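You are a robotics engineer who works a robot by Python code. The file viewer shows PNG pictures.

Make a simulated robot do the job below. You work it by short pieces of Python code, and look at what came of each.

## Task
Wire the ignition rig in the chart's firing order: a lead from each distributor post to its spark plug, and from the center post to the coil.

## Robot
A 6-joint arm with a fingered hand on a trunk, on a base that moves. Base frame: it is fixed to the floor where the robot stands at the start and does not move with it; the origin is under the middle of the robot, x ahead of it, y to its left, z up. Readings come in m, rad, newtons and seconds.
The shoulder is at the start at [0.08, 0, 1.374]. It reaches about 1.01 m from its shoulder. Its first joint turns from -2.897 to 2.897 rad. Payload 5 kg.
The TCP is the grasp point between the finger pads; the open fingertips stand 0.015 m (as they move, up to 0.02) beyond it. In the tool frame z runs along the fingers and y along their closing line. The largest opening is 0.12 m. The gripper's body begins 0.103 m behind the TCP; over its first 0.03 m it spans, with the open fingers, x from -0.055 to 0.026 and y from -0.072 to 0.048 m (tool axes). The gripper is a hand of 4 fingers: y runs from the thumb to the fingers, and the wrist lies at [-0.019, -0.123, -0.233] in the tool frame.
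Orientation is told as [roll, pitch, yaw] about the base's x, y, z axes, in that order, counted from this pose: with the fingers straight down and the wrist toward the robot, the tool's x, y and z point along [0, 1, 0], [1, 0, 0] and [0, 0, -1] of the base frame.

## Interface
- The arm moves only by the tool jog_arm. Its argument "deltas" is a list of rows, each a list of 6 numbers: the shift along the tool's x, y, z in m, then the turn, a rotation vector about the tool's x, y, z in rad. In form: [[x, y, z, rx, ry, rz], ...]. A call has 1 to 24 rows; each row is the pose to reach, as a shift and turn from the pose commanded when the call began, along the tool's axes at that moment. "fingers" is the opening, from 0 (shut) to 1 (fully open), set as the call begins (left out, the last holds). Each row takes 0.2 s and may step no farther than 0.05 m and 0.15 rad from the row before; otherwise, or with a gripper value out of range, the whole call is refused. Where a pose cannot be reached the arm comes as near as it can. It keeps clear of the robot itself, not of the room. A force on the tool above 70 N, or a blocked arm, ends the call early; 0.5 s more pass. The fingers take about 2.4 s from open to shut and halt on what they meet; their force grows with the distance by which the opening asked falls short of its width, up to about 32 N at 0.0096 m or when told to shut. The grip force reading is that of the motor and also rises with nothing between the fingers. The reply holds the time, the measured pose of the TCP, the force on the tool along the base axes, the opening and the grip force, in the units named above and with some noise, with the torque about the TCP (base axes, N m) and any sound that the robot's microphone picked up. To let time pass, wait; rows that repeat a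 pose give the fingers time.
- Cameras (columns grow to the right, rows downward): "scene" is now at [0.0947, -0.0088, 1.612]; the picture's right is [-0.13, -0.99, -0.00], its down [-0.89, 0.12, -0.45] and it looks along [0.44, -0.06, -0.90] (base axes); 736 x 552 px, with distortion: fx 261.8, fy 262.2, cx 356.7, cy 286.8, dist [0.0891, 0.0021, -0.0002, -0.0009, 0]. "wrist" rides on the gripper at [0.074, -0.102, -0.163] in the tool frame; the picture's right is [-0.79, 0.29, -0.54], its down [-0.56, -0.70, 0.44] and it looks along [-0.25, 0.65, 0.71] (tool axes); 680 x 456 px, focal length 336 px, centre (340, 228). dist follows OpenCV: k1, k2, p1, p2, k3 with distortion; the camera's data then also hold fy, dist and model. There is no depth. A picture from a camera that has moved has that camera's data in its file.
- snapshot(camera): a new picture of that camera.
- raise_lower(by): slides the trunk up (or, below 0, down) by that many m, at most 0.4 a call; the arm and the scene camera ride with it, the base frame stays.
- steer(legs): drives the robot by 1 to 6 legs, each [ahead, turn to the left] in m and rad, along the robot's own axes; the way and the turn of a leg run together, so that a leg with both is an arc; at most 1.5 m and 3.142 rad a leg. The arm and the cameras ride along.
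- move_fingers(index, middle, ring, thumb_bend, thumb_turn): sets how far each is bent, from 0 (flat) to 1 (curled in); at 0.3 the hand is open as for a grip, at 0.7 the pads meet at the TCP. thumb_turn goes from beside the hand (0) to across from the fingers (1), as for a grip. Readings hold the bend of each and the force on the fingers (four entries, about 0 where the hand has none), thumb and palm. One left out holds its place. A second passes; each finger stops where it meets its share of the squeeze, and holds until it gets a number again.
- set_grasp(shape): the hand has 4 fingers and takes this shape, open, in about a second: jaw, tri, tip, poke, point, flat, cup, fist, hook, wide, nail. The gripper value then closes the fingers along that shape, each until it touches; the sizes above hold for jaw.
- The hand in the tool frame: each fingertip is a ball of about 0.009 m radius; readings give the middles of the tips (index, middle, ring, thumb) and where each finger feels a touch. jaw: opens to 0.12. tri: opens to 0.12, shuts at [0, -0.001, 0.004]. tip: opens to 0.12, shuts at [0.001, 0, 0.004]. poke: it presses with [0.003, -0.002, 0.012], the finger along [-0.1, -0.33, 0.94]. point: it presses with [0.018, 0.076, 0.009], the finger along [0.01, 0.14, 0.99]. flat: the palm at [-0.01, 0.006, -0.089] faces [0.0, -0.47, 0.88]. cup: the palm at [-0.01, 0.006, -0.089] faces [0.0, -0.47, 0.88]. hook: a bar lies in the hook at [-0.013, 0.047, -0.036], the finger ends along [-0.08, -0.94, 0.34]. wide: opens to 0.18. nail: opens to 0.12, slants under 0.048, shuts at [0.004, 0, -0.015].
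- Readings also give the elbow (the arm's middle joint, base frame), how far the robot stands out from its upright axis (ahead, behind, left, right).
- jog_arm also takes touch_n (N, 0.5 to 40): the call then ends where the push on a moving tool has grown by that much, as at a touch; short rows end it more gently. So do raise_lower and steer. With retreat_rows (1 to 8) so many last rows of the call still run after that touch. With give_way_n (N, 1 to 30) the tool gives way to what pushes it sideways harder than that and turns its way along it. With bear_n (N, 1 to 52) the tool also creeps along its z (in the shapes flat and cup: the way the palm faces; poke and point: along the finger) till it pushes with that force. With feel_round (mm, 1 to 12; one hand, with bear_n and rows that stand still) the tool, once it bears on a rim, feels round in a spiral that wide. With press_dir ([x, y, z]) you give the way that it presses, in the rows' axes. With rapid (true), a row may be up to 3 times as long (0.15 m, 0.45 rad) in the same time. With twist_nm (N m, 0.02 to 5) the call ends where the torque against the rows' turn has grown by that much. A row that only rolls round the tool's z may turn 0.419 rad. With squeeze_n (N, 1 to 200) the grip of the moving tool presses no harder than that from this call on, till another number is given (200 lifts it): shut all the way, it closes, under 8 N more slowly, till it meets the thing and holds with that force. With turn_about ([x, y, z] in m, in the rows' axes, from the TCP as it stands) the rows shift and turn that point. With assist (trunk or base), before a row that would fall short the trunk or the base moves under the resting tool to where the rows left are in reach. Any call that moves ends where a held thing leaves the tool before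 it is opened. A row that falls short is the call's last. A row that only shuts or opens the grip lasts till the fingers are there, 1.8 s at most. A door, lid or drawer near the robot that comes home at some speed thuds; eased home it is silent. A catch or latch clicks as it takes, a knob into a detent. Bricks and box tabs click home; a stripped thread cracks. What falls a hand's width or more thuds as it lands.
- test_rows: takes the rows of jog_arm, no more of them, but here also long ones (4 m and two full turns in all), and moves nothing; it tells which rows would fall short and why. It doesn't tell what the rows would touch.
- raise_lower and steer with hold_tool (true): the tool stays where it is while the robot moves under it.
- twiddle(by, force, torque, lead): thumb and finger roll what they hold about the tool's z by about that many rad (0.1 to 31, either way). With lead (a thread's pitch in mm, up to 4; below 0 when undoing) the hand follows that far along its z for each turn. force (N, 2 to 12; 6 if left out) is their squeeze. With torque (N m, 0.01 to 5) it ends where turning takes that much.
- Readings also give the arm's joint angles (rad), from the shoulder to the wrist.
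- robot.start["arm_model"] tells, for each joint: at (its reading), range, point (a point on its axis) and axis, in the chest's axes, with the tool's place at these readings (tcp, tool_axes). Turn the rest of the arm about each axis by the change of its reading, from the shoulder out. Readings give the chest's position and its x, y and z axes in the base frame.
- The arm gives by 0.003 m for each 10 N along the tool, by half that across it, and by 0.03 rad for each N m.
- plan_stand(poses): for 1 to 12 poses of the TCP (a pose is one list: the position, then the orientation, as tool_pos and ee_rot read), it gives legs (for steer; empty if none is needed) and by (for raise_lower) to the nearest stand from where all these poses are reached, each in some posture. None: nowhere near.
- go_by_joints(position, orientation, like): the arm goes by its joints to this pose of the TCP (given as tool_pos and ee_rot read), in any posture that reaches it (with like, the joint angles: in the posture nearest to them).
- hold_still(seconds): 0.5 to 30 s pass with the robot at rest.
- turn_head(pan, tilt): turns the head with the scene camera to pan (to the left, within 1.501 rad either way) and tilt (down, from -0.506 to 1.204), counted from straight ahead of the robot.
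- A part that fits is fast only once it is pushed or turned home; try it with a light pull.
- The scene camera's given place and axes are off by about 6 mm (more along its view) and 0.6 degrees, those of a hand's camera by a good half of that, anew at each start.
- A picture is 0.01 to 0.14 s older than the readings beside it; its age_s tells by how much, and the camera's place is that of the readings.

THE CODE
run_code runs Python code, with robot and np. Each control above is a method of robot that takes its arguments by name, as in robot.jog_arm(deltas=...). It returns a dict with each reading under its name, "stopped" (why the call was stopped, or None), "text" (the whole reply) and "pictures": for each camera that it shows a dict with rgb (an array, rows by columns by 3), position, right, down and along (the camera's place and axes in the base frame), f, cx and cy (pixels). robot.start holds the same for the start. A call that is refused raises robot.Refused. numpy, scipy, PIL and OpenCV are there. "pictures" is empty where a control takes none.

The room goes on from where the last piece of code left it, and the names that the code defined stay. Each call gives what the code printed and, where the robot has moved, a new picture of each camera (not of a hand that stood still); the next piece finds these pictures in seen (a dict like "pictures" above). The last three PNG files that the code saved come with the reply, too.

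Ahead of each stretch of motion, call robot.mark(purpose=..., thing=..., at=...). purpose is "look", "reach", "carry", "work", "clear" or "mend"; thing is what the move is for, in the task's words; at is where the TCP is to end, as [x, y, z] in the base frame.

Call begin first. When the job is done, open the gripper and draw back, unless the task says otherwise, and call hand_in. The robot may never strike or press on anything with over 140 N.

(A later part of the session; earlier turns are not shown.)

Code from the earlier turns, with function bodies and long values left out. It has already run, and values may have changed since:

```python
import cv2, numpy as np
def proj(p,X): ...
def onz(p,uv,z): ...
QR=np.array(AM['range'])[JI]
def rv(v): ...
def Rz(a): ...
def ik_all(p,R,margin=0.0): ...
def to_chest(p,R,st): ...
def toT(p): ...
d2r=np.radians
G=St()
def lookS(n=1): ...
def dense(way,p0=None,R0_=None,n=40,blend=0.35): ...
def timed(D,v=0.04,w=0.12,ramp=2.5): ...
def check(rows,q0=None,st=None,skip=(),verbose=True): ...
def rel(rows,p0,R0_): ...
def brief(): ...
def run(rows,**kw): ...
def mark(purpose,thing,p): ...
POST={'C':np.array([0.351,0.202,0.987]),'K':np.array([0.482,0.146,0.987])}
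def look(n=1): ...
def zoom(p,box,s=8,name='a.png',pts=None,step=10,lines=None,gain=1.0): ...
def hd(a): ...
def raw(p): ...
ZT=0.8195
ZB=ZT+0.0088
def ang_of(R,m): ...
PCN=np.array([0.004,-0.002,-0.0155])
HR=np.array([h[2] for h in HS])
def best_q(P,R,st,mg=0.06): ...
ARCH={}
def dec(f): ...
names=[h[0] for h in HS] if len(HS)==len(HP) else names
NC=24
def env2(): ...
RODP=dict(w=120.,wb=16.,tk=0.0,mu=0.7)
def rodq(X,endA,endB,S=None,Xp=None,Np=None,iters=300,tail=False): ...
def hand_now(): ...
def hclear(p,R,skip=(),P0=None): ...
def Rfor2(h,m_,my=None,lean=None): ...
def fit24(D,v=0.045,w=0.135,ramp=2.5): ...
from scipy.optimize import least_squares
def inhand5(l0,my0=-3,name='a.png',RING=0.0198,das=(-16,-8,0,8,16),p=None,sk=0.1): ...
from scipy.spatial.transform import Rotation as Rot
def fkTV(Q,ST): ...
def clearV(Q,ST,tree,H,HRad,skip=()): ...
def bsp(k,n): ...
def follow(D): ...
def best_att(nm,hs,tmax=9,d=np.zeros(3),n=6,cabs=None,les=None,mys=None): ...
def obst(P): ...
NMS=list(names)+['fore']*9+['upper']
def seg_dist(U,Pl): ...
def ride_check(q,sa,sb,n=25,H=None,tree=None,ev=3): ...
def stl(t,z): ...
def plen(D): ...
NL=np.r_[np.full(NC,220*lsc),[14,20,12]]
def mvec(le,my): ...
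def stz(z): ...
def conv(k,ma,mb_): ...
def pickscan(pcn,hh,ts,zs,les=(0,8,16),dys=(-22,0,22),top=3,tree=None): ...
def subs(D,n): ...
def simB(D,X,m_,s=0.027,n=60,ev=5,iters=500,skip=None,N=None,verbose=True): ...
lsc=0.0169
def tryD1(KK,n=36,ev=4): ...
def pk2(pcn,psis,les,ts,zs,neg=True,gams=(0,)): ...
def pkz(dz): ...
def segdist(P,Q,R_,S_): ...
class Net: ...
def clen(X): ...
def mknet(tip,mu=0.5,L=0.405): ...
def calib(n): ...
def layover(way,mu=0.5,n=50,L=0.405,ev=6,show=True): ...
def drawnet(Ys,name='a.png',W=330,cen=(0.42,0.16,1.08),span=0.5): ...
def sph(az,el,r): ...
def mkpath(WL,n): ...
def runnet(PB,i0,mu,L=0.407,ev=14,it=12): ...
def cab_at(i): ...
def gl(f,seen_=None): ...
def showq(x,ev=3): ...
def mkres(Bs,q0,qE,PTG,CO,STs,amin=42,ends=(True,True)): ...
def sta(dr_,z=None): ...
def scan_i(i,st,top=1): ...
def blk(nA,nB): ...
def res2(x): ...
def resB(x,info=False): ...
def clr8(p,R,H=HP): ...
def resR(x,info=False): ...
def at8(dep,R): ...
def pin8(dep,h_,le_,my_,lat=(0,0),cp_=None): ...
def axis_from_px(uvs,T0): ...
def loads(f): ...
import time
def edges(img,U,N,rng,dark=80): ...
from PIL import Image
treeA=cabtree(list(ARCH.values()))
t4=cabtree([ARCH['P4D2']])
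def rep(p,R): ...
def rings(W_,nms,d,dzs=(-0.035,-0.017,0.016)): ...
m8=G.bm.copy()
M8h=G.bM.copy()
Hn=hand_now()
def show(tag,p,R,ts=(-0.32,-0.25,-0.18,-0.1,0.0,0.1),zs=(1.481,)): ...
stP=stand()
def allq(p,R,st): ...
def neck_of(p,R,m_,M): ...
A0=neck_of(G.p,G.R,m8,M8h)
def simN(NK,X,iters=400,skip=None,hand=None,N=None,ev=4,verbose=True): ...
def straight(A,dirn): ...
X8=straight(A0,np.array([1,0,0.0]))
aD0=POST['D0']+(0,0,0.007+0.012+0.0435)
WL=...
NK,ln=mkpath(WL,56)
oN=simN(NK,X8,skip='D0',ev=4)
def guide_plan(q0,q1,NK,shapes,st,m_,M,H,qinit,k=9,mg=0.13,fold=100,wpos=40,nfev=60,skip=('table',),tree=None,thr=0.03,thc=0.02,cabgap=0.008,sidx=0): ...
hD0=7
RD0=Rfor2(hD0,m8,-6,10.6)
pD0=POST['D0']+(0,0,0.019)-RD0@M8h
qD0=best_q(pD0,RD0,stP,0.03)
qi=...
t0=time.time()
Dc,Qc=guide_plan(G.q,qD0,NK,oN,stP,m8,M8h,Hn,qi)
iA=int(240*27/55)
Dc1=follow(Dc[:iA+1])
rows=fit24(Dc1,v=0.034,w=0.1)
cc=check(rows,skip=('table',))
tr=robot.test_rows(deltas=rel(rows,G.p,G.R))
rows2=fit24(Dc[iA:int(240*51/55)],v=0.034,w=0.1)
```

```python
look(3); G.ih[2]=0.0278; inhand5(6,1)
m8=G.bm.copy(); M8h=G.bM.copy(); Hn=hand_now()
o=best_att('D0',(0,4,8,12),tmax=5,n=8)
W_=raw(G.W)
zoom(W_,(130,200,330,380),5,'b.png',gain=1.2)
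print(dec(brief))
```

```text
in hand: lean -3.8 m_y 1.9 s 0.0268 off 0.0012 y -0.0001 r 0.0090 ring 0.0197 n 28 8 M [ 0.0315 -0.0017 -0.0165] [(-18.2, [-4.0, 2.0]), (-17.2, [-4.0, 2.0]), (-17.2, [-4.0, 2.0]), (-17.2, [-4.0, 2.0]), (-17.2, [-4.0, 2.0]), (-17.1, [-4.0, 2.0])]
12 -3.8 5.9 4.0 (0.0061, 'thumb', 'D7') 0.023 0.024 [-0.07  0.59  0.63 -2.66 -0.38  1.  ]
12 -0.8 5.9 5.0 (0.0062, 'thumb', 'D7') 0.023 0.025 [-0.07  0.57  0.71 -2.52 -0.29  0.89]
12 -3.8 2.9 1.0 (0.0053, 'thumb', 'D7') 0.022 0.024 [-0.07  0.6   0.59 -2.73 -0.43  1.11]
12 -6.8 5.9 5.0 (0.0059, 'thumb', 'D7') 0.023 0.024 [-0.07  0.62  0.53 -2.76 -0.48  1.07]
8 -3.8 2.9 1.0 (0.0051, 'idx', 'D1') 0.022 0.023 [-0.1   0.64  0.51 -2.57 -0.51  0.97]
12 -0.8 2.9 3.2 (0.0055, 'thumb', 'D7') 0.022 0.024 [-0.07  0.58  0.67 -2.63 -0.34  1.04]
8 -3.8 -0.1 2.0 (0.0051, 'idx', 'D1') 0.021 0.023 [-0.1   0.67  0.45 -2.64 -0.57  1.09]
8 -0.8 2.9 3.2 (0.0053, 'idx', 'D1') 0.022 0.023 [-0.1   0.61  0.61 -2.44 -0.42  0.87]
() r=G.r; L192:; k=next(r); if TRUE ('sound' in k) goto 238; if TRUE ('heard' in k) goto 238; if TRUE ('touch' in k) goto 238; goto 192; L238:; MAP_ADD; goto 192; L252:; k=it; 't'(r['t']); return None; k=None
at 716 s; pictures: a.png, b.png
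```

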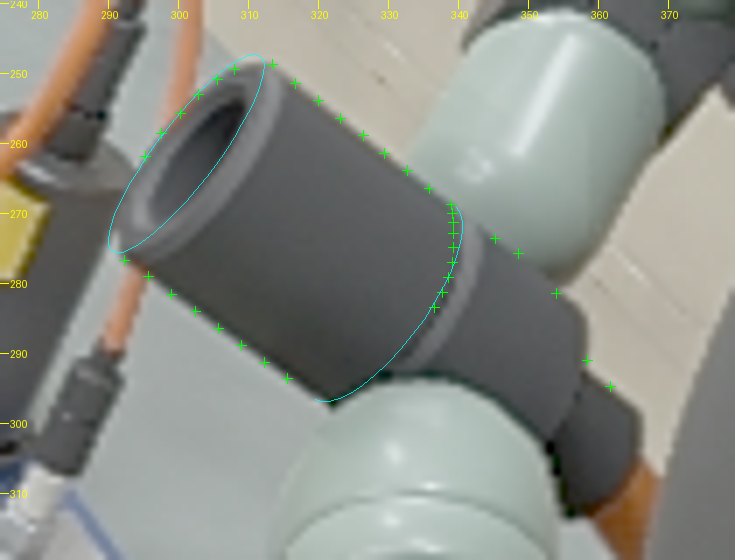

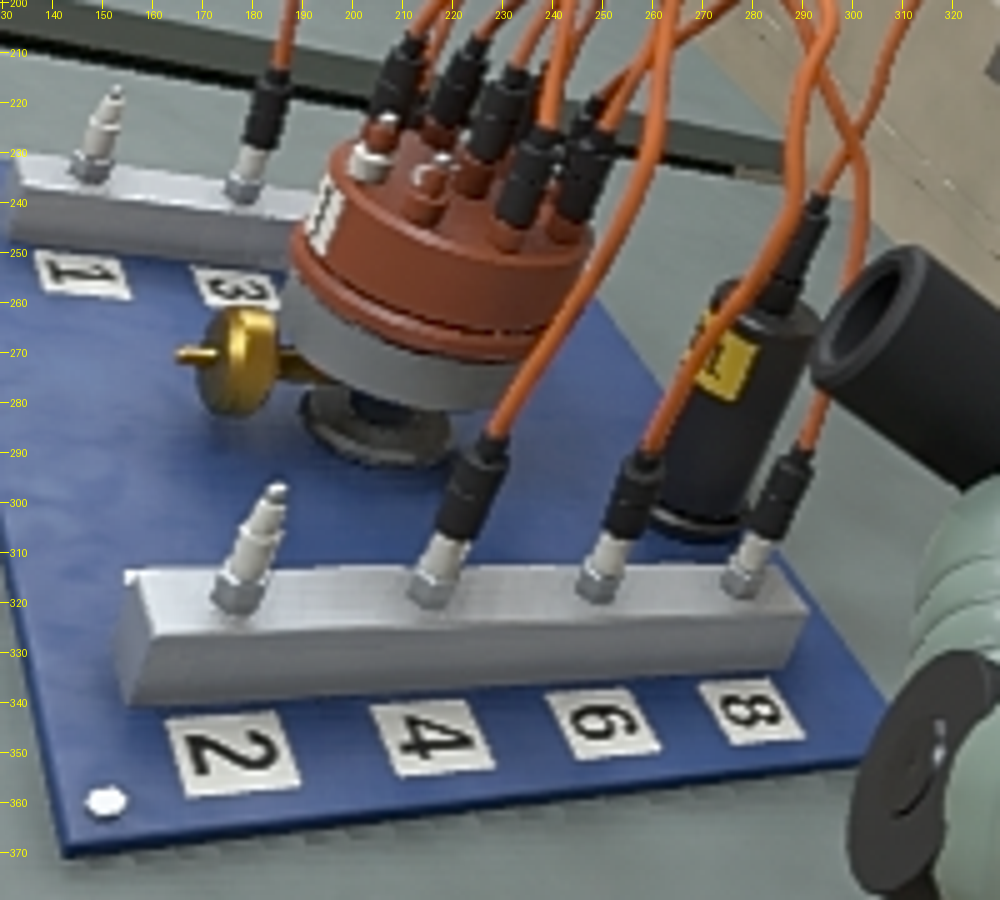

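```python
G.ih[2]=0.0268; inhand5(-14,2,sk=0.2)
lf=np.degrees(G.ih[0])
for le in (-10,-20,-30,-40):
    mm=mvec(le,2)
    for h in (0,12,24):
        R=Rfor2(h,mm,2,le); p=POST['D0']+(0,0,0.027-0.017)-R@(PCN+(0,0,0.001))
        s='le %d h %d %s '%(le,h,hclear(p,R,['D0'],Hn))
        for t in (-0.32,-0.26,-0.2):
            q=best_q(p,R,stP if t==-0.32 else stl(t,1.481),0.0)
            s+=' | '+('-' if q is None else str(q.round(2)))
        print(s)
```

```text
in hand: lean -8.6 m_y -1.5 s 0.0269 off 0.0006 y -0.0004 r 0.0089 ring 0.0216 n 28 7 M [ 0.0314 -0.0036 -0.0193] [(-21.7, [-9.0, -2.0]), (-21.5, [-8.0, -1.0]), (-20.5, [-9.0, -2.0]), (-20.4, [-9.0, -1.0]), (-20.2, [-8.0, -1.0]), (-17.3, [-4.0, 2.0])]
le -10 h 0 [(0.0023, 'idx', 'D1'), (0.011, 'thumb', 'D7')]  | - | [-0.18  0.46  0.77 -2.3  -0.66  0.65] | [-0.21  0.26  1.09 -2.14 -0.6   0.47]
le -10 h 12 [(0.0062, 'thumb', 'D7'), (0.0064, 'idx', 'D1')]  | - | [-0.09  0.37  0.92 -2.71 -0.44  1.03] | [-0.11  0.19  1.19 -2.59 -0.37  0.89]
le -10 h 24 [(0.0011, 'thumb', 'D7'), (0.0024, 'cam', 'P2')]  | - | [ 0.01  0.34  0.97  2.79 -0.41  1.78] | [ 0.01  0.16  1.22  2.71 -0.33  1.86]
le -20 h 0 [(0.0011, 'idx', 'D1'), (0.0103, 'thumb', 'D7')]  | - | - | [-0.2   0.32  0.88 -2.47 -0.78  0.68]
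le -20 h 12 [(0.0028, 'cam', 'railR'), (0.0051, 'thumb', 'D7')]  | - | - | -
le -20 h 24 [(-0.0146, 'cam', 'P2'), (-0.0003, 'thumb', 'D7')]  | - | - | [ 0.02  0.22  1.03  2.86 -0.6   1.6 ]
le -30 h 0 [(-0.0003, 'idx', 'D1'), (0.0097, 'thumb', 'D7')]  | - | - | [-0.18  0.45  0.54 -2.7  -1.05  0.81]
le -30 h 12 [(-0.0053, 'cam', 'railR'), (0.0038, 'thumb', 'D7')]  | - | - | -
le -30 h 24 [(-0.0183, 'cam', 'railR'), (-0.0055, 'cam', 'P2')]  | - | - | -
le -40 h 0 [(-0.0026, 'cam', 'board'), (-0.0019, 'idx', 'D1')]  | - | - | -
le -40 h 12 [(-0.0026, 'cam', 'board'), (-0.0026, 'flange', 'table')]  | - | - | -
le -40 h 24 [(-0.024, 'flange', 'railR'), (-0.0109, 'flange', 'board')]  | - | - | -
at 716 s; pictures: a.png
```

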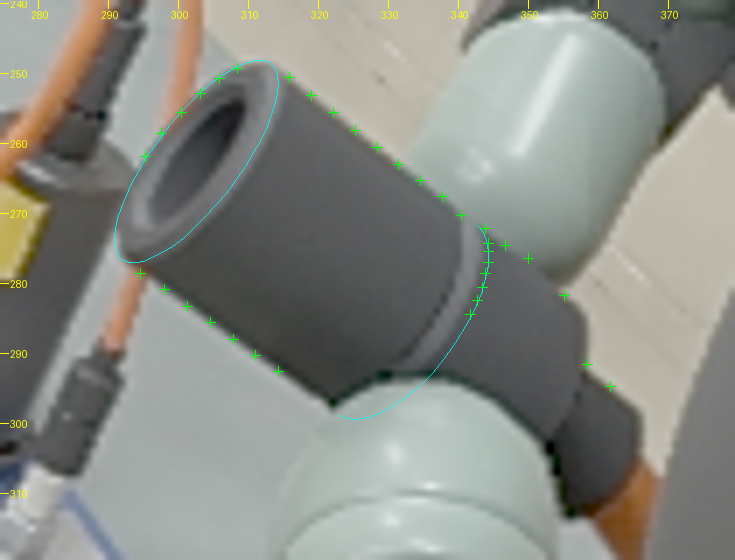

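```python
import inspect
DRv=0.115; hv=np.array([np.cos(stP[2]),np.sin(stP[2]),0])
stQ=(stP[0]+DRv*hv[0],stP[1]+DRv*hv[1],stP[2],stP[3])
me=mvec(-19,0); Me=PCN+(0,0,0.0008)+me*0.027
Rh=Rfor2(1,me,0,-16); ph=POST['D0']+(-0.012,-0.006,0.028)-Rh@Me
qh=best_q(ph,Rh,stQ,0.03); print(qh)
ride_check(qh,stP,stQ,H=Hn,tree=treeA,ev=6)
Ae=neck_of(ph,Rh,me,Me)-DRv*hv; As=neck_of(*[x[0] for x in fkTV(G.q[None],stP)[:2]],me,Me)
print(As,Ae)
NK2,ln=mkpath([As,(0.168,-0.18,1.175),(0.185,-0.02,1.13),Ae],24)
oN2=simN(np.r_[NK2,np.linspace(Ae,Ae+DRv*hv,6)[1:],[aD0]],oN[27],skip='D0',ev=4,N=NL)
def guide_plan2(q0,q1,NK,shapes,st,m_,M,H,qinit,k=5,mg=0.13,wpos=20,wt=1.0,nfev=50,skip=('table',),thr=0.03,thc=0.02,cabgap=0.002):
    n=len(NK); B=bsp(k+2,n); tree=treeA
    nk=M-m_*0.0435; nn=np.array([-m_[2],0,m_[0]]); nn/=np.linalg.norm(nn)
    SH=np.array([X[1:9]-X[0] for X in shapes[:n]]); SH=np.concatenate([SH,(SH[:,1:]+SH[:,:-1])/2],1)
    E=np.array([(X[2]-X[0])/np.linalg.norm(X[2]-X[0]) for X in shapes[:n]])
    L=np.array(qinit); s=np.r_[0,np.cumsum(np.linalg.norm(np.diff(L,axis=0),axis=1))]; s/=s[-1]
    Qi=np.array([np.interp(np.linspace(0,1,n),s,L[:,j]) for j in range(6)]).T
    x0=np.linalg.lstsq(B[:,1:-1],Qi-np.outer(B[:,0],q0)-np.outer(B[:,-1],q1),rcond=None)[0].ravel()
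    mkq=lambda x,B=B: B@np.r_[[q0],x.reshape(-1,6),[q1]]
    ST=np.tile(st,(n,1))
    def res(x,info=False):
        Q=mkq(x); p,R,dr,dc=clearV(Q,ST,tree,H,HR,skip); A=p+R@nk
        Cw=A[:,None]+SH; Hw=p[:,None]+np.einsum('nij,kj->nki',R,H)
        dh=(np.linalg.norm(Cw[:,:,None]-Hw[:,None],axis=3)-HR-0.0035).min(1)
        tq=((R@nn)*E).sum(1); tab=(Hw[...,2]-HR-ZT).min(1)
        if info: return Q,A,dr,dc,dh,tq,R,tab
        o=[(A-NK).ravel()*wpos*0.3,np.sqrt((np.maximum(thr-dr,0)**2).sum(1)+1e-10)*60,np.sqrt((np.maximum(thc-dc,0)**2).sum(1)+1e-10)*45]
        o.append(np.sqrt((np.maximum(cabgap-dh,0)**2).sum(1)+1e-10)*10); o.append(np.maximum(tq,0)*wt*0.3)
        o.append(np.maximum(0.03-tab,0)*60)
        o.append((np.maximum(QR[:,0]+mg-Q,0)+np.maximum(Q-QR[:,1]+mg,0)).ravel()*15)
        o.append(np.maximum(0.45-Q[:,2],0)*10); o.append(np.maximum(Q[:,4]+0.45,0)*10)
        w=Rot.from_matrix(R[1:]@R[:-1].transpose(0,2,1)).as_rotvec()
        v=np.c_[np.diff(p,axis=0),w/3.2,np.diff(Q,axis=0)*0.08]
        o+= [v.ravel()*5,np.diff(v,axis=0).ravel()*18]
        return np.concatenate(o)
    s=least_squares(res,x0,max_nfev=nfev,x_scale=0.2,ftol=1e-3)
    Q,A,dr,dc,dh,tq,R,tab=res(s.x,True)
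    for i in list(range(0,n-1,2))+[n-1]:
        print(i,A[i].round(3),Q[i].round(2),'r %.0f %s c %.0f %s lead %.0f %s tq %.2f tab %.0f'%(dr[i].min()*1e3,NMS[dr[i].argmin()],dc[i].min()*1e3,NMS[dc[i].argmin()],dh[i].min()*1e3,names[dh[i].argmin()],tq[i],tab[i]*1e3),np.degrees(ang_of(R[i],m_)).round(0))
    Qd=mkq(s.x,bsp(k+2,200)); pp,RR,_=fkTV(Qd,st)
    return list(zip(pp,RR)),Qd
D2c,Q2c=guide_plan2(G.q,qh,NK2,oN2,stP,me,Me,Hn,[G.q,(0.5,-0.05,2.35,0.2,-0.9,0.1),(0,0.15,1.8,-1.0,-0.6,0.4),qh])
print(plen(D2c))
```

```text
[-0.1873  0.2344  1.1773 -2.2636 -0.5913  0.5071]
0 [0.232 0.111 1.048] r 102 cam c 97 thumb
6 [0.249 0.134 1.048] r 82 idx c 92 thumb
12 [0.266 0.158 1.048] r 62 idx c 74 idx
18 [0.283 0.181 1.048] r 45 idx c 47 idx
24 [0.299 0.204 1.048] r 21 idx c 22 idx
min 0.021 0.022
[ 0.153  -0.3349  1.1793] [0.2204 0.1085 1.0564]
[ 0.153 -0.335  1.179] tail [ 0.297 -0.504  0.851] hd -50 sl 33 exit -50/-71 chart 0.096 loops 0.422
[ 0.161 -0.253  1.18 ] tail [ 0.273 -0.454  0.853] hd -62 sl 36 exit -60/-68 chart 0.125 loops 0.350
[ 0.169 -0.171  1.174] tail [ 0.253 -0.394  0.853] hd -70 sl 35 exit -69/-66 chart 0.15 loops 0.278
[ 0.176 -0.09   1.156] tail [ 0.241 -0.338  0.85 ] hd -75 sl 30 exit -75/-63 chart 0.165 loops 0.209
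[ 0.186 -0.013  1.127] tail [ 0.235 -0.29   0.845] hd -80 sl 24 exit -80/-60 board 0.169 loops 0.148
[0.204 0.058 1.088] tail [ 0.233 -0.249  0.84 ] hd -85 sl 16 exit -84/-55 P2 0.104 loops 0.103
[0.234 0.127 1.056] tail [ 0.236 -0.2    0.835] hd -90 sl 9 exit -89/-52 P2 0.041 loops 0.067
[0.287 0.202 1.056] tail [ 0.248 -0.122  0.835] hd -97 sl 9 exit -97/-52 P2 0.025 loops 0.037
[0.297 0.208 1.047] tail [ 0.249 -0.12   0.834] hd -98 sl 8 exit -98/-51 railR 0.021 loops 0.030
0 [ 0.153 -0.335  1.179] [ 1.38 -0.1   2.44  1.32 -1.72 -0.58] r 385 ring c 416 idx lead 17 thumb tq 0.44 tab 346 [160. -27.  41.]
2 [ 0.16  -0.294  1.181] [ 1.23 -0.09  2.43  1.27 -1.65 -0.6 ] r 381 ring c 381 idx lead 16 thumb tq 0.38 tab 347 [164. -25.  41.]
4 [ 0.164 -0.254  1.181] [ 1.09 -0.09  2.43  1.19 -1.56 -0.62] r 379 ring c 347 idx lead 15 thumb tq 0.39 tab 346 [167. -22.  41.]
6 [ 0.168 -0.212  1.179] [ 0.93 -0.09  2.43  1.07 -1.46 -0.65] r 370 idx c 311 idx lead 14 thumb tq 0.41 tab 343 [167. -18.  40.]
8 [ 0.172 -0.168  1.175] [ 0.74 -0.09  2.44  0.89 -1.35 -0.68] r 337 idx c 274 idx lead 12 thumb tq 0.47 tab 337 [167. -12.  37.]
10 [ 0.176 -0.125  1.169] [ 0.53 -0.09  2.42  0.66 -1.21 -0.7 ] r 305 idx c 238 idx lead 11 thumb tq 0.53 tab 330 [165.  -3.  35.]
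12 [ 0.182 -0.084  1.159] [ 0.33 -0.09  2.37  0.37 -1.03 -0.7 ] r 273 idx c 203 idx lead 9 thumb tq 0.56 tab 318 [163.   7.  33.]
14 [ 0.187 -0.047  1.145] [ 0.13 -0.09  2.27  0.04 -0.84 -0.66] r 242 idx c 172 idx lead 6 thumb tq 0.57 tab 300 [160.  19.  32.]
16 [ 0.189 -0.012  1.128] [-0.03 -0.07  2.12 -0.36 -0.67 -0.54] r 213 thumb c 147 idx lead 3 thumb tq 0.54 tab 261 [158.  33.  31.]
18 [0.193 0.023 1.109] [-0.14 -0.02  1.92 -0.86 -0.54 -0.3 ] r 184 thumb c 128 idx lead -0 thumb tq 0.45 tab 208 [156.  48.  30.]
20 [0.202 0.058 1.089] [-0.19  0.06  1.66 -1.43 -0.49  0.02] r 156 thumb c 110 thumb lead -4 thumb tq 0.32 tab 156 [155.  64.  28.]
22 [0.215 0.093 1.067] [-0.2   0.17  1.35 -2.   -0.53  0.36] r 122 idx c 98 thumb lead -7 thumb tq 0.16 tab 110 [159.  79.  22.]
23 [0.22  0.109 1.057] [-0.19  0.23  1.18 -2.26 -0.59  0.51] r 103 idx c 97 thumb lead -9 thumb tq 0.06 tab 91 [-179.   87.   -0.]
(np.float64(0.47153559227051983), np.float64(120.64730368282697))
at 716 s; pictures: none, as the robot has not moved
```

```python
rows=timed(follow(D2c),v=0.045,w=0.135,ramp=2.0); print(len(rows))
mark('carry','eighth lead to the white post',ph)
r=run(rows); print(r['finger forces'])
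look(1); G.ih[2]=0.0268; inhand5(-18,0,sk=0.2)
```

```text
19
t 720.7 p [0.2304 0.1088 1.0483] F [ 0.  -0.3 -1. ] w 0.0099 grip 13.8 stop None {'touch': [[0.0052, 0.0062, -0.0151], None, None, [0.0044, -0.0091, -0.0156]]}
[14.0, 0.0, 0.1, 0.0, 13.4, 0.1]
in hand: lean -20.1 m_y 1.5 s 0.0280 off 0.0013 y -0.0001 r 0.0088 ring 0.0198 n 29 8 M [ 0.0307 -0.0027 -0.0244] [(-21.5, [-20.0, 2.0]), (-21.5, [-20.0, 2.0]), (-21.4, [-20.0, 2.0]), (-21.4, [-20.0, 1.0]), (-21.4, [-20.0, 2.0]), (-20.9, [-20.0, 2.0])]
at 722 s; pictures: scene, wrist, a.png
```

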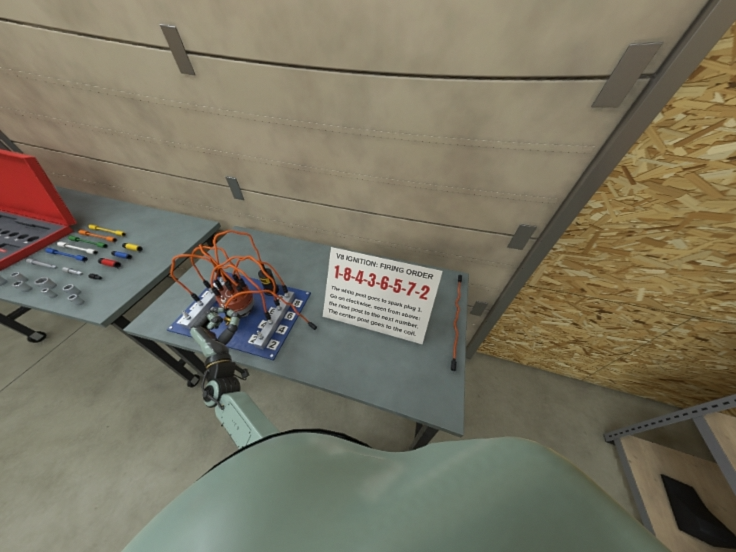

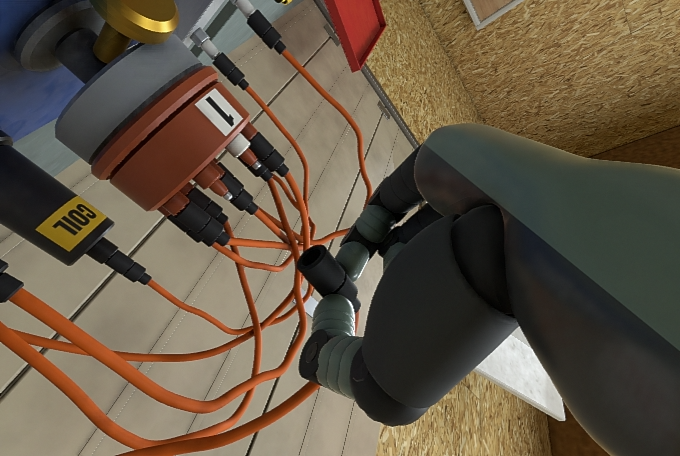

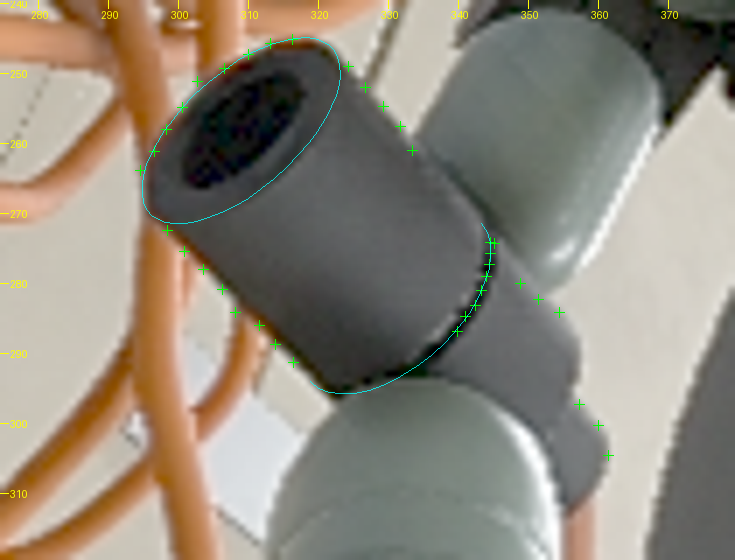

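```python
S_=toT(seen['scene']); W2=toT(seen['wrist'])
zoom(S_,(180,240,340,380),6,'b.png',gain=1.15)
print(onz(S_,(316,329),ZB),onz(S_,(309,324),ZB))
Image.fromarray(seen['wrist']['rgb']).resize((1360,912),Image.LANCZOS).save('w.png')
```

```text
[ 0.3632 -0.1236  0.8283] [ 0.3769 -0.0868  0.8283]
at 722 s; pictures: b.png, w.png
```

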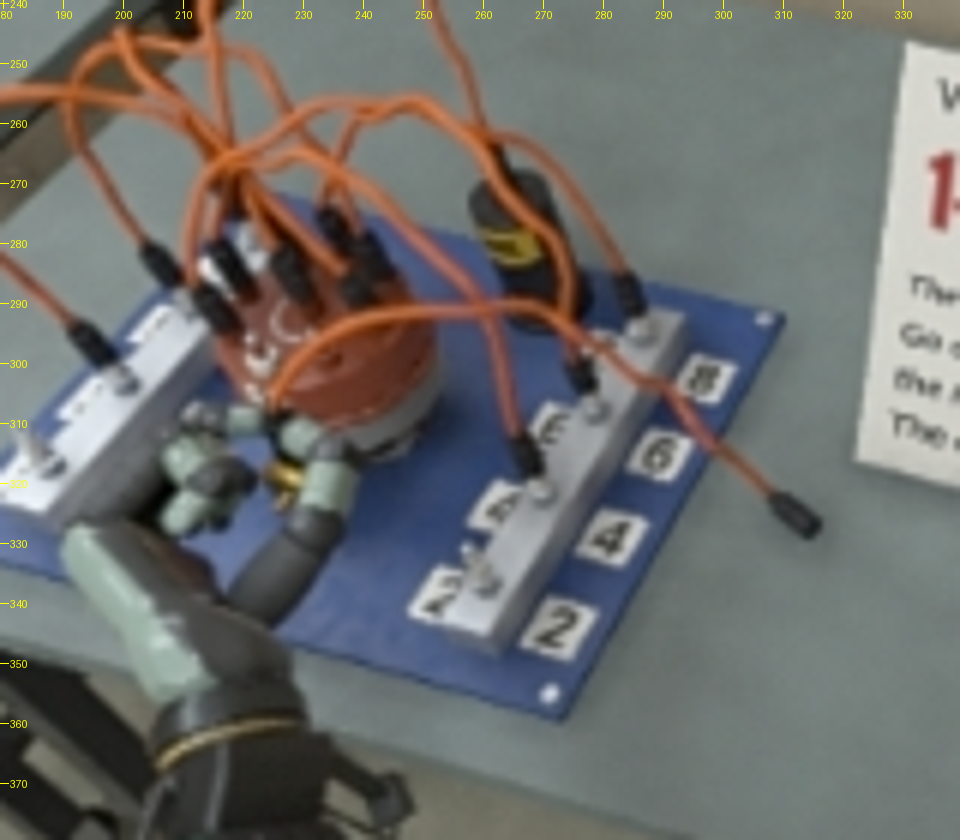

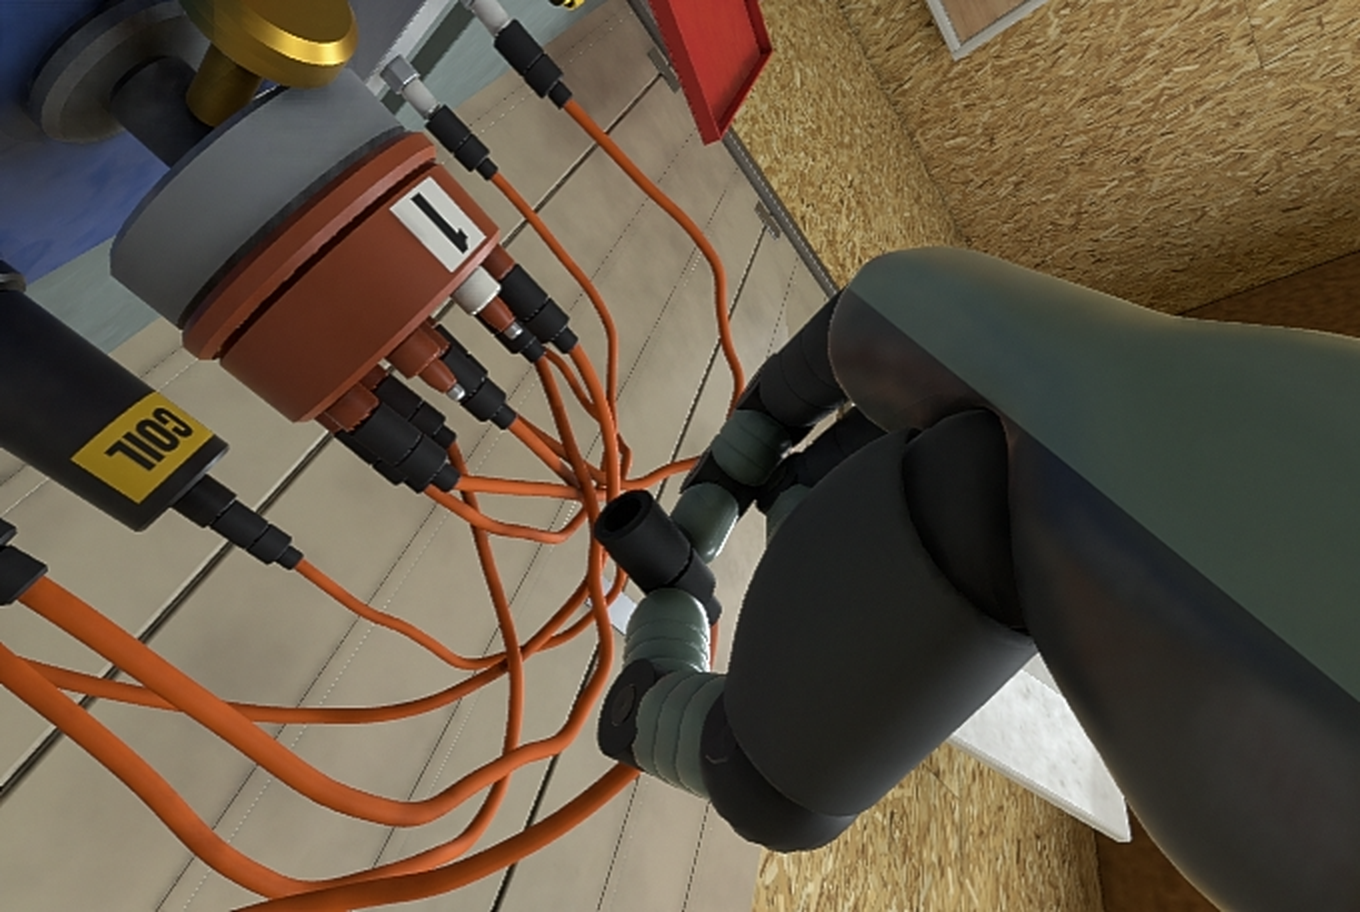

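```python
W2=raw(G.W)
US=np.array([(225,305.5),(230,298),(236,293.5),(243,291.5),(252,291.3),(260,291.3),(266,290.5),(271,291.5),(276,295),(281,299.5),(286,302.5),(290.5,304),(294,309),(298,314),(303,318),(308,322.3)])
UW=np.array([(357,322),(355.5,333),(318,386),(290,405),(260,422),(230,434),(200,442),(160,449),(125,456)])
An=neck_of(G.p,G.R,G.bm,G.bM); print(An, proj(S_,An[None]), proj(S_,np.array([POST['P2'],POST['P4']+(0,0,0.026),POST['D1']+(0,0,0.026)])))
offS=proj(S_,np.array([POST['P4']+(0,0,0.026)]))[0]-np.array([266,312]); print(offS)
def fit_free(A,obs,endobs,X0,L=0.405):
    n=len(X0); B=bsp(9,n); C0=np.linalg.lstsq(B,X0,rcond=None)[0]
    mk=lambda x: B@np.r_[[A],x.reshape(-1,3)]
    def res(x):
        X=mk(x); l=np.linalg.norm(np.diff(X,axis=0),axis=1)
        o=[(l-l.mean())/0.001,[(l.sum()-L)/0.004],np.diff(X,2,axis=0).ravel()/0.003,np.minimum(X[:,2]-ZT-0.004,0)/0.001]
        for P,U,sg in obs: o.append(seg_dist(np.array(U,float),proj(P,X))/sg)
        for P,U in endobs: o.append((proj(P,X[-1:])[0]-U)/0.5)
        return np.concatenate(o)
    s=least_squares(res,C0[1:].ravel(),x_scale=0.01); return mk(s.x),s.cost
X0,_=mkpath([An,(0.27,0.06,1.06),(0.32,-0.02,0.98),(0.36,-0.09,0.85)],25)
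Xf,cf=fit_free(An,[(S_,US+offS,0.7),(W2,UW,2.0)],[(S_,US[-1]+offS)],X0)
print(Xf[::2].round(3),cf, 'gap to lead4 %.3f'%(t4.query(Xf)[0].min()-0.007))
e=Xf[1]-Xf[0]; e/=np.linalg.norm(e); print('fold',np.degrees(np.arccos(-e@(G.R@G.bm))),e)
zoom(W2,(0,200,420,456),3,'a.png',lines=[proj(W2,Xf[:14])]+[proj(W2,ARCH[k]) for k in ('P4D2','P6D4','P8D1')])
```

```text
[0.2188 0.107  1.0574] [[221.0471 309.4342]] [[254.3041 333.7451]
 [262.8669 314.2123]
 [209.3709 288.6519]]
[-3.1331  2.2123]
[[ 0.219  0.107  1.057]
 [ 0.238  0.095  1.081]
 [ 0.264  0.075  1.087]
 [ 0.288  0.054  1.08 ]
 [ 0.309  0.034  1.062]
 [ 0.327  0.019  1.038]
 [ 0.34   0.004  1.011]
 [ 0.347 -0.011  0.982]
 [ 0.351 -0.026  0.951]
 [ 0.355 -0.038  0.92 ]
 [ 0.36  -0.048  0.888]
 [ 0.365 -0.059  0.856]
 [ 0.371 -0.07   0.825]] 16.98306056550748 gap to lead4 0.010
fold 29.194296020022602 [ 0.4661 -0.2985  0.8329]
at 722 s; pictures: a.png
```

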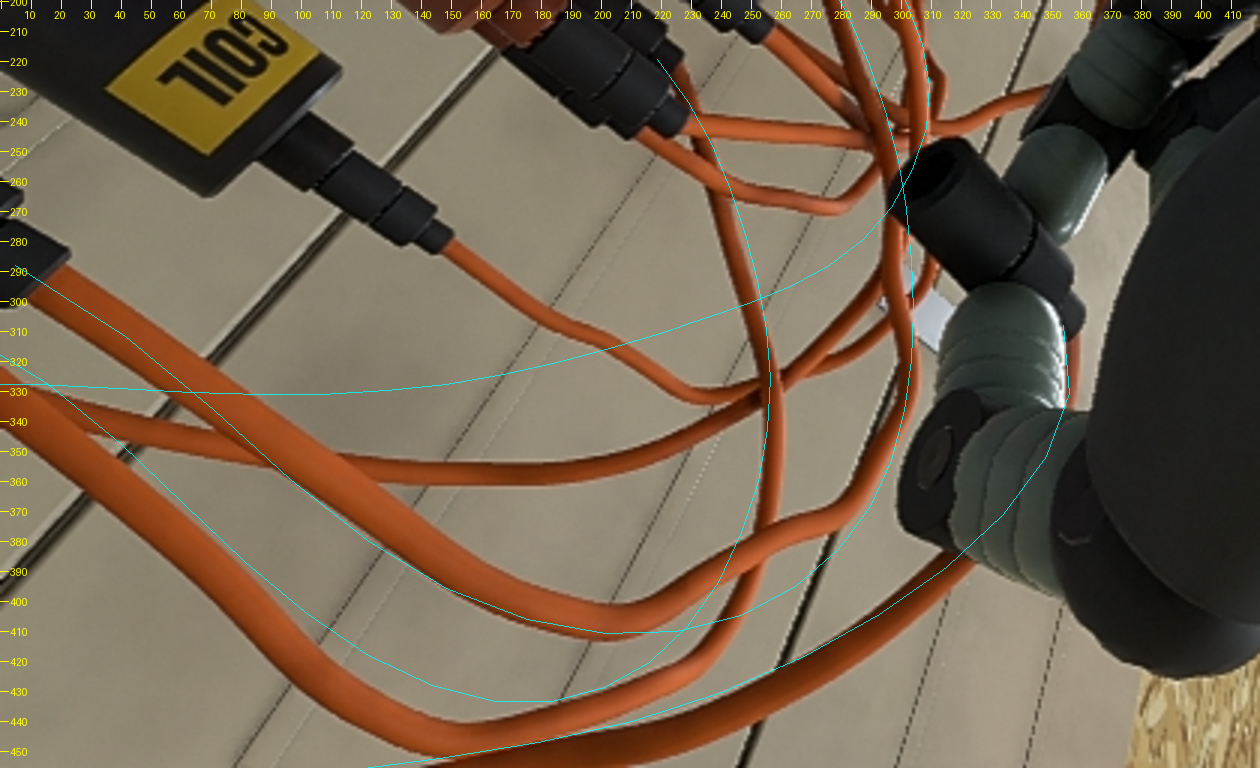

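```python
m8=G.bm.copy(); M8h=G.bM.copy(); Hn=hand_now()
up8=-(G.R@m8); print(up8)
def withtail(Xc):
    d=Xc[-1]-Xc[-2]; d/=np.linalg.norm(d)
    X=np.r_[Xc,[Xc[-1]+d*0.0176,Xc[-1]+d*0.0426]]; X[:,2]=np.maximum(X[:,2],ZT+0.004); X[-2:,2]=np.maximum(X[-2:,2],ZB); return X
E_=env2()
def relax(X,A,dirn,k,S,n=5,N=None,iters=500):
    for it in range(n):
        Xn,N,fa,fb=rodq(X,[A,dirn*k],None,S,X.copy(),N,iters,True); X=Xn
    return X,N
RP0=dict(RODP); lsc0=lsc
res=[]
try:
  for Lc in (0.39,0.405):
    lsc=Lc/24
    for tk in (0,2):
      for w in (150,220,350):
        for k in (0.1,0.25,1.0):
            RODP.update(w=w,wb=40*w/220,tk=tk)
            X,N=relax(withtail(Xf),An,up8,k,E_,n=3)
            e1=seg_dist(US+offS,proj(S_,X[:NC+1])); e2=seg_dist(UW,proj(W2,X[:16]))
            en=np.linalg.norm(proj(S_,X[[NC,-1]])-np.array([(308,322.3),(315.5,328)])-offS,axis=1)
            res.append((np.sqrt((e1**2).mean())+0.15*np.sqrt((e2**2).mean())+0.3*en.mean(),Lc,tk,w,k,np.sqrt((e1**2).mean()),np.sqrt((e2**2).mean()),en.round(1),X))
finally:
    RODP.update(RP0); lsc=lsc0
res.sort(key=lambda x:x[0])
for r_ in res[:10]: print('%.2f L %.3f tk %d w %d k %.2f scene %.1f wrist %.1f'%r_[:7],r_[7],r_[8][NC].round(3),r_[8][-1].round(3))
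zoom(S_,(200,260,340,360),7,'b.png',lines=[proj(S_,r_[8])-offS for r_ in res[:3]],gain=1.15)
```

```text
[ 0.0753 -0.0256  0.9968]
4.52 L 0.390 tk 0 w 350 k 0.25 scene 2.4 wrist 2.8 [4.3 7. ] [ 0.389 -0.062  0.828] [ 0.386 -0.105  0.828]
6.91 L 0.405 tk 0 w 220 k 0.25 scene 3.2 wrist 11.5 [6.  7.4] [ 0.397 -0.068  0.829] [ 0.387 -0.11   0.828]
7.09 L 0.405 tk 0 w 350 k 0.25 scene 3.6 wrist 5.1 [ 7.7 10.8] [ 0.404 -0.078  0.825] [ 0.399 -0.12   0.831]
7.79 L 0.405 tk 0 w 350 k 1.00 scene 3.3 wrist 12.4 [8.8 9. ] [ 0.366 -0.035  0.828] [ 0.377 -0.076  0.828]
7.84 L 0.390 tk 0 w 350 k 1.00 scene 3.2 wrist 10.9 [10.4  9.6] [ 0.373 -0.034  0.846] [ 0.376 -0.072  0.828]
8.83 L 0.390 tk 0 w 220 k 0.25 scene 4.6 wrist 11.7 [9.8 6.9] [ 0.402 -0.064  0.85 ] [ 0.383 -0.095  0.828]
10.39 L 0.390 tk 2 w 350 k 1.00 scene 3.7 wrist 23.8 [ 9.5 11.5] [ 0.383 -0.058  0.867] [ 0.392 -0.071  0.828]
12.19 L 0.390 tk 0 w 150 k 0.10 scene 6.1 wrist 15.9 [12.  12.5] [ 0.417 -0.091  0.828] [ 0.402 -0.131  0.828]
12.27 L 0.390 tk 2 w 350 k 0.25 scene 5.8 wrist 11.9 [14.3 16.6] [ 0.412 -0.095  0.861] [ 0.429 -0.116  0.828]
12.62 L 0.405 tk 2 w 350 k 1.00 scene 5.0 wrist 29.6 [ 9.8 11.2] [ 0.393 -0.074  0.866] [ 0.404 -0.09   0.828]
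at 722 s; pictures: b.png
```

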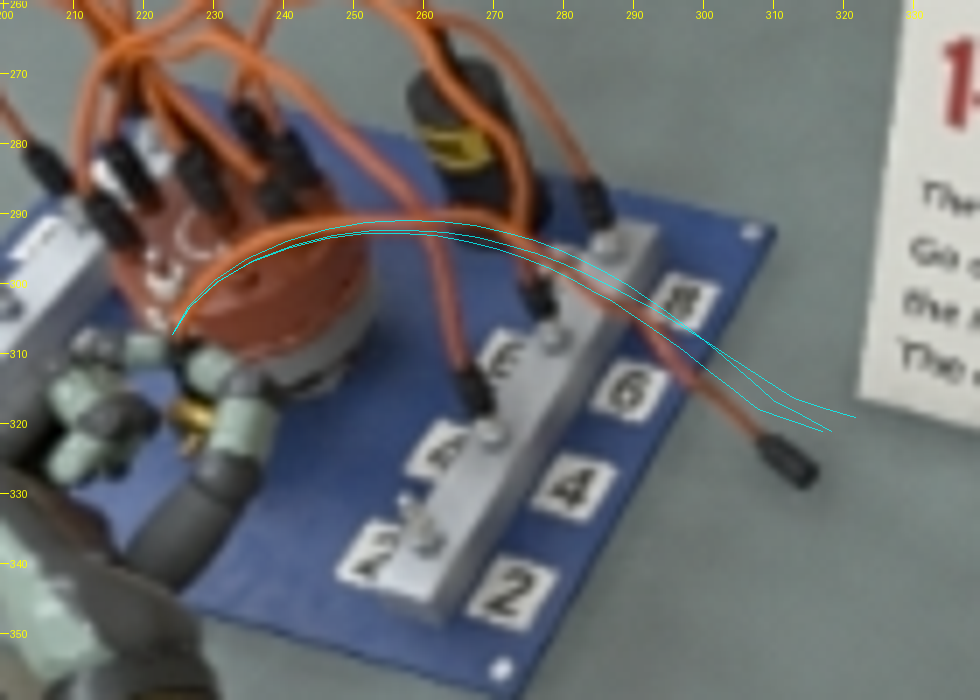

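```python
Xnow=res[0][8].copy()
def simC(D,X,m_,M,n=30,k=0.25,w=350,Lc=0.39,iters=350,ev=3,skip=None,N=None,H=None,verbose=True,mu=0.7):
    global lsc
    RP0=dict(RODP); l0=lsc; lsc=Lc/24; RODP.update(w=w,wb=40*w/220,tk=0,mu=mu)
    E=env2()
    if skip is not None: E=E[np.linalg.norm(E[:,:3]-(POST[skip]+(0,0,0.01)),axis=1)>0.012]
    out=[]
    try:
        for p,R in subs(D,n):
            A=neck_of(p,R,m_,M); dirn=-(R@m_)
            Xp=X.copy(); X=X+np.outer(np.linspace(1,0,len(X))**2,A-X[0])
            S=E if H is None else np.r_[E,np.c_[p+H@R.T,HR]]
            for it in range(2 if N is not None else 4):
                Xn,N,fa,fb=rodq(X,[A,dirn*k],None,S,Xp,N,iters,True); X=Xn
            out.append((X.copy(),N,p,R))
    finally: RODP.update(RP0); lsc=l0
    if verbose:
        for Xc,N,p,R in out[::ev]+[out[-1]]:
            d=Xc[-1]-Xc[NC]; ob_=obst(Xc[2:]); ob_.pop('table'); kk=min(ob_,key=lambda k:ob_[k].min()); e=Xc[3]-Xc[0]
            nn=np.array([-m_[2],0,m_[0]]); t0=(Xc[1]-Xc[0])/np.linalg.norm(Xc[1]-Xc[0])
            print(Xc[0].round(3),'tail',Xc[NC].round(3),'hd %.0f sl %.0f'%(np.degrees(np.arctan2(d[1],d[0])),np.degrees(np.arcsin(np.clip(-d[2]/0.0426,-1,1)))),'exit %.0f/%.0f'%(np.degrees(np.arctan2(e[1],e[0])),np.degrees(np.arcsin(e[2]/np.linalg.norm(e)))),'tq %.2f'%(t0@(R@nn)),kk,round(ob_[kk].min(),3),'loops %.3f'%(treeA.query(Xc)[0].min()-0.007))
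    return out
Rs=Rfor2(1,m8,0,-17)
def poseM(Mw,R): return (np.array(Mw)-R@M8h,R)
D_=dense([poseM(POST['D0']+(-0.012,-0.006,0.028),Rs),poseM(POST['D0']+(0,0,0.01),Rs),poseM(POST['D0']+(0,0,-0.017),Rs)])
t0=time.time(); o1=simC(D_,Xnow,m8,M8h,n=14,ev=2,skip='D0'); print(time.time()-t0); print(o1[-1][0][::3].round(3))
```

```text
[0.219 0.107 1.057] tail [ 0.389 -0.062  0.828] hd -95 sl -0 exit -40/30 tq 0.47 chart 0.035 loops 0.013
[0.235 0.129 1.057] tail [ 0.389 -0.062  0.828] hd -94 sl -0 exit -48/29 tq 0.41 chart 0.035 loops 0.001
[0.25  0.15  1.057] tail [ 0.373 -0.064  0.828] hd -73 sl -0 exit -60/29 tq 0.30 chart 0.035 loops -0.000
[0.265 0.17  1.057] tail [ 0.363 -0.068  0.828] hd -57 sl 0 exit -70/26 tq 0.21 chart 0.035 loops -0.000
[0.279 0.19  1.057] tail [ 0.347 -0.054  0.828] hd -51 sl 0 exit -78/27 tq 0.11 board 0.031 loops 0.001
[0.293 0.204 1.047] tail [ 0.343 -0.052  0.828] hd -49 sl 0 exit -85/28 tq 0.03 board 0.028 loops 0.001
[0.299 0.207 1.024] tail [ 0.336 -0.061  0.826] hd -18 sl -6 exit -87/35 tq -0.00 P4 0.028 loops -0.000
[0.299 0.207 1.011] tail [ 0.335 -0.068  0.828] hd 0 sl -1 exit -87/37 tq -0.00 P4 0.032 loops -0.000
10.83672833442688
[[ 0.299  0.207  1.011]
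 [ 0.302  0.169  1.04 ]
 [ 0.303  0.121  1.04 ]
 [ 0.304  0.077  1.019]
 [ 0.306  0.04   0.987]
 [ 0.311  0.01   0.95 ]
 [ 0.318 -0.017  0.91 ]
 [ 0.326 -0.043  0.869]
 [ 0.335 -0.068  0.828]]
at 722 s; pictures: none, as the robot has not moved
```

```python
Rn=G.R.copy(); nkv=M8h-m8*0.0435
def tiltR(R,hdg,deg,yaw=0):
    ax=np.cross((0,0,1.0),hd(d2r(hdg))); return rv(ax*d2r(deg))@Rz(d2r(yaw))@R
def poseN(A,R): return (np.array(A,float)-R@nkv,R)
Rv=Rfor2(1,m8,1.5,-20)
for A in ((0.21,0.03,1.15),(0.22,-0.02,1.2)):
    for tl in (20,35,50):
        for yaw in (-40,-20,0,15):
            p,R=poseN(A,tiltR(Rv,-105,tl,yaw))
            print(A,tl,yaw,[q.round(2) for q in ik_all(*to_chest(p,R,stP),margin=-0.3) if abs(q[0])<2.2 and q[2]>0.2 and q[4]<0])
```

```text
(0.21, 0.03, 1.15) 20 -40 [array([-0.32,  0.46,  1.07, -1.91, -1.41,  0.22])]
(0.21, 0.03, 1.15) 20 -20 [array([-0.27,  0.25,  1.3 , -2.09, -1.06,  0.37])]
(0.21, 0.03, 1.15) 20 0 [array([-0.14,  0.11,  1.42, -2.49, -0.74,  0.79])]
(0.21, 0.03, 1.15) 20 15 [array([ 0.  ,  0.06,  1.44, -3.06, -0.65,  1.39])]
(0.21, 0.03, 1.15) 35 -40 [array([-0.32,  0.52,  0.98, -1.93, -1.51,  0.49])]
(0.21, 0.03, 1.15) 35 -20 [array([-0.28,  0.34,  1.13, -2.2 , -1.25,  0.68])]
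(0.21, 0.03, 1.15) 35 0 [array([-0.16,  0.22,  1.18, -2.6 , -1.07,  1.05])]
(0.21, 0.03, 1.15) 35 15 [array([-0.03,  0.19,  1.15, -2.99, -1.06,  1.42])]
(0.21, 0.03, 1.15) 50 -40 [array([-0.32,  0.57,  0.91, -1.93, -1.61,  0.76])]
(0.21, 0.03, 1.15) 50 -20 [array([-0.28,  0.45,  0.94, -2.24, -1.47,  0.97])]
(0.21, 0.03, 1.15) 50 0 [array([-0.18,  0.38,  0.87, -2.62, -1.42,  1.26])]
(0.21, 0.03, 1.15) 50 15 [array([-0.06,  0.4 ,  0.75, -2.93, -1.5 ,  1.5 ])]
(0.22, -0.02, 1.2) 20 -40 [array([-0.27,  0.33,  1.42, -1.87, -1.3 ,  0.02])]
(0.22, -0.02, 1.2) 20 -20 [array([-0.21,  0.14,  1.6 , -2.  , -0.92,  0.2 ])]
(0.22, -0.02, 1.2) 20 0 [array([-0.06,  0.01,  1.69, -2.44, -0.56,  0.73])]
(0.22, -0.02, 1.2) 20 15 [array([ 0.1 , -0.03,  1.7 ,  3.06, -0.49,  1.57])]
(0.22, -0.02, 1.2) 35 -40 [array([-0.28,  0.38,  1.36, -1.91, -1.39,  0.29])]
(0.22, -0.02, 1.2) 35 -20 [array([-0.22,  0.21,  1.47, -2.14, -1.09,  0.54])]
(0.22, -0.02, 1.2) 35 0 [array([-0.08,  0.09,  1.5 , -2.58, -0.87,  1.01])]
(0.22, -0.02, 1.2) 35 15 [array([ 0.06,  0.07,  1.46, -3.05, -0.86,  1.5 ])]
(0.22, -0.02, 1.2) 50 -40 [array([-0.28,  0.42,  1.31, -1.92, -1.48,  0.54])]
(0.22, -0.02, 1.2) 50 -20 [array([-0.23,  0.29,  1.33, -2.21, -1.28,  0.81])]
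(0.22, -0.02, 1.2) 50 0 [array([-0.11,  0.21,  1.28, -2.61, -1.19,  1.2 ])]
(0.22, -0.02, 1.2) 50 15 [array([ 0.01,  0.21,  1.19, -2.96, -1.23,  1.52])]
at 722 s; pictures: none, as the robot has not moved
```

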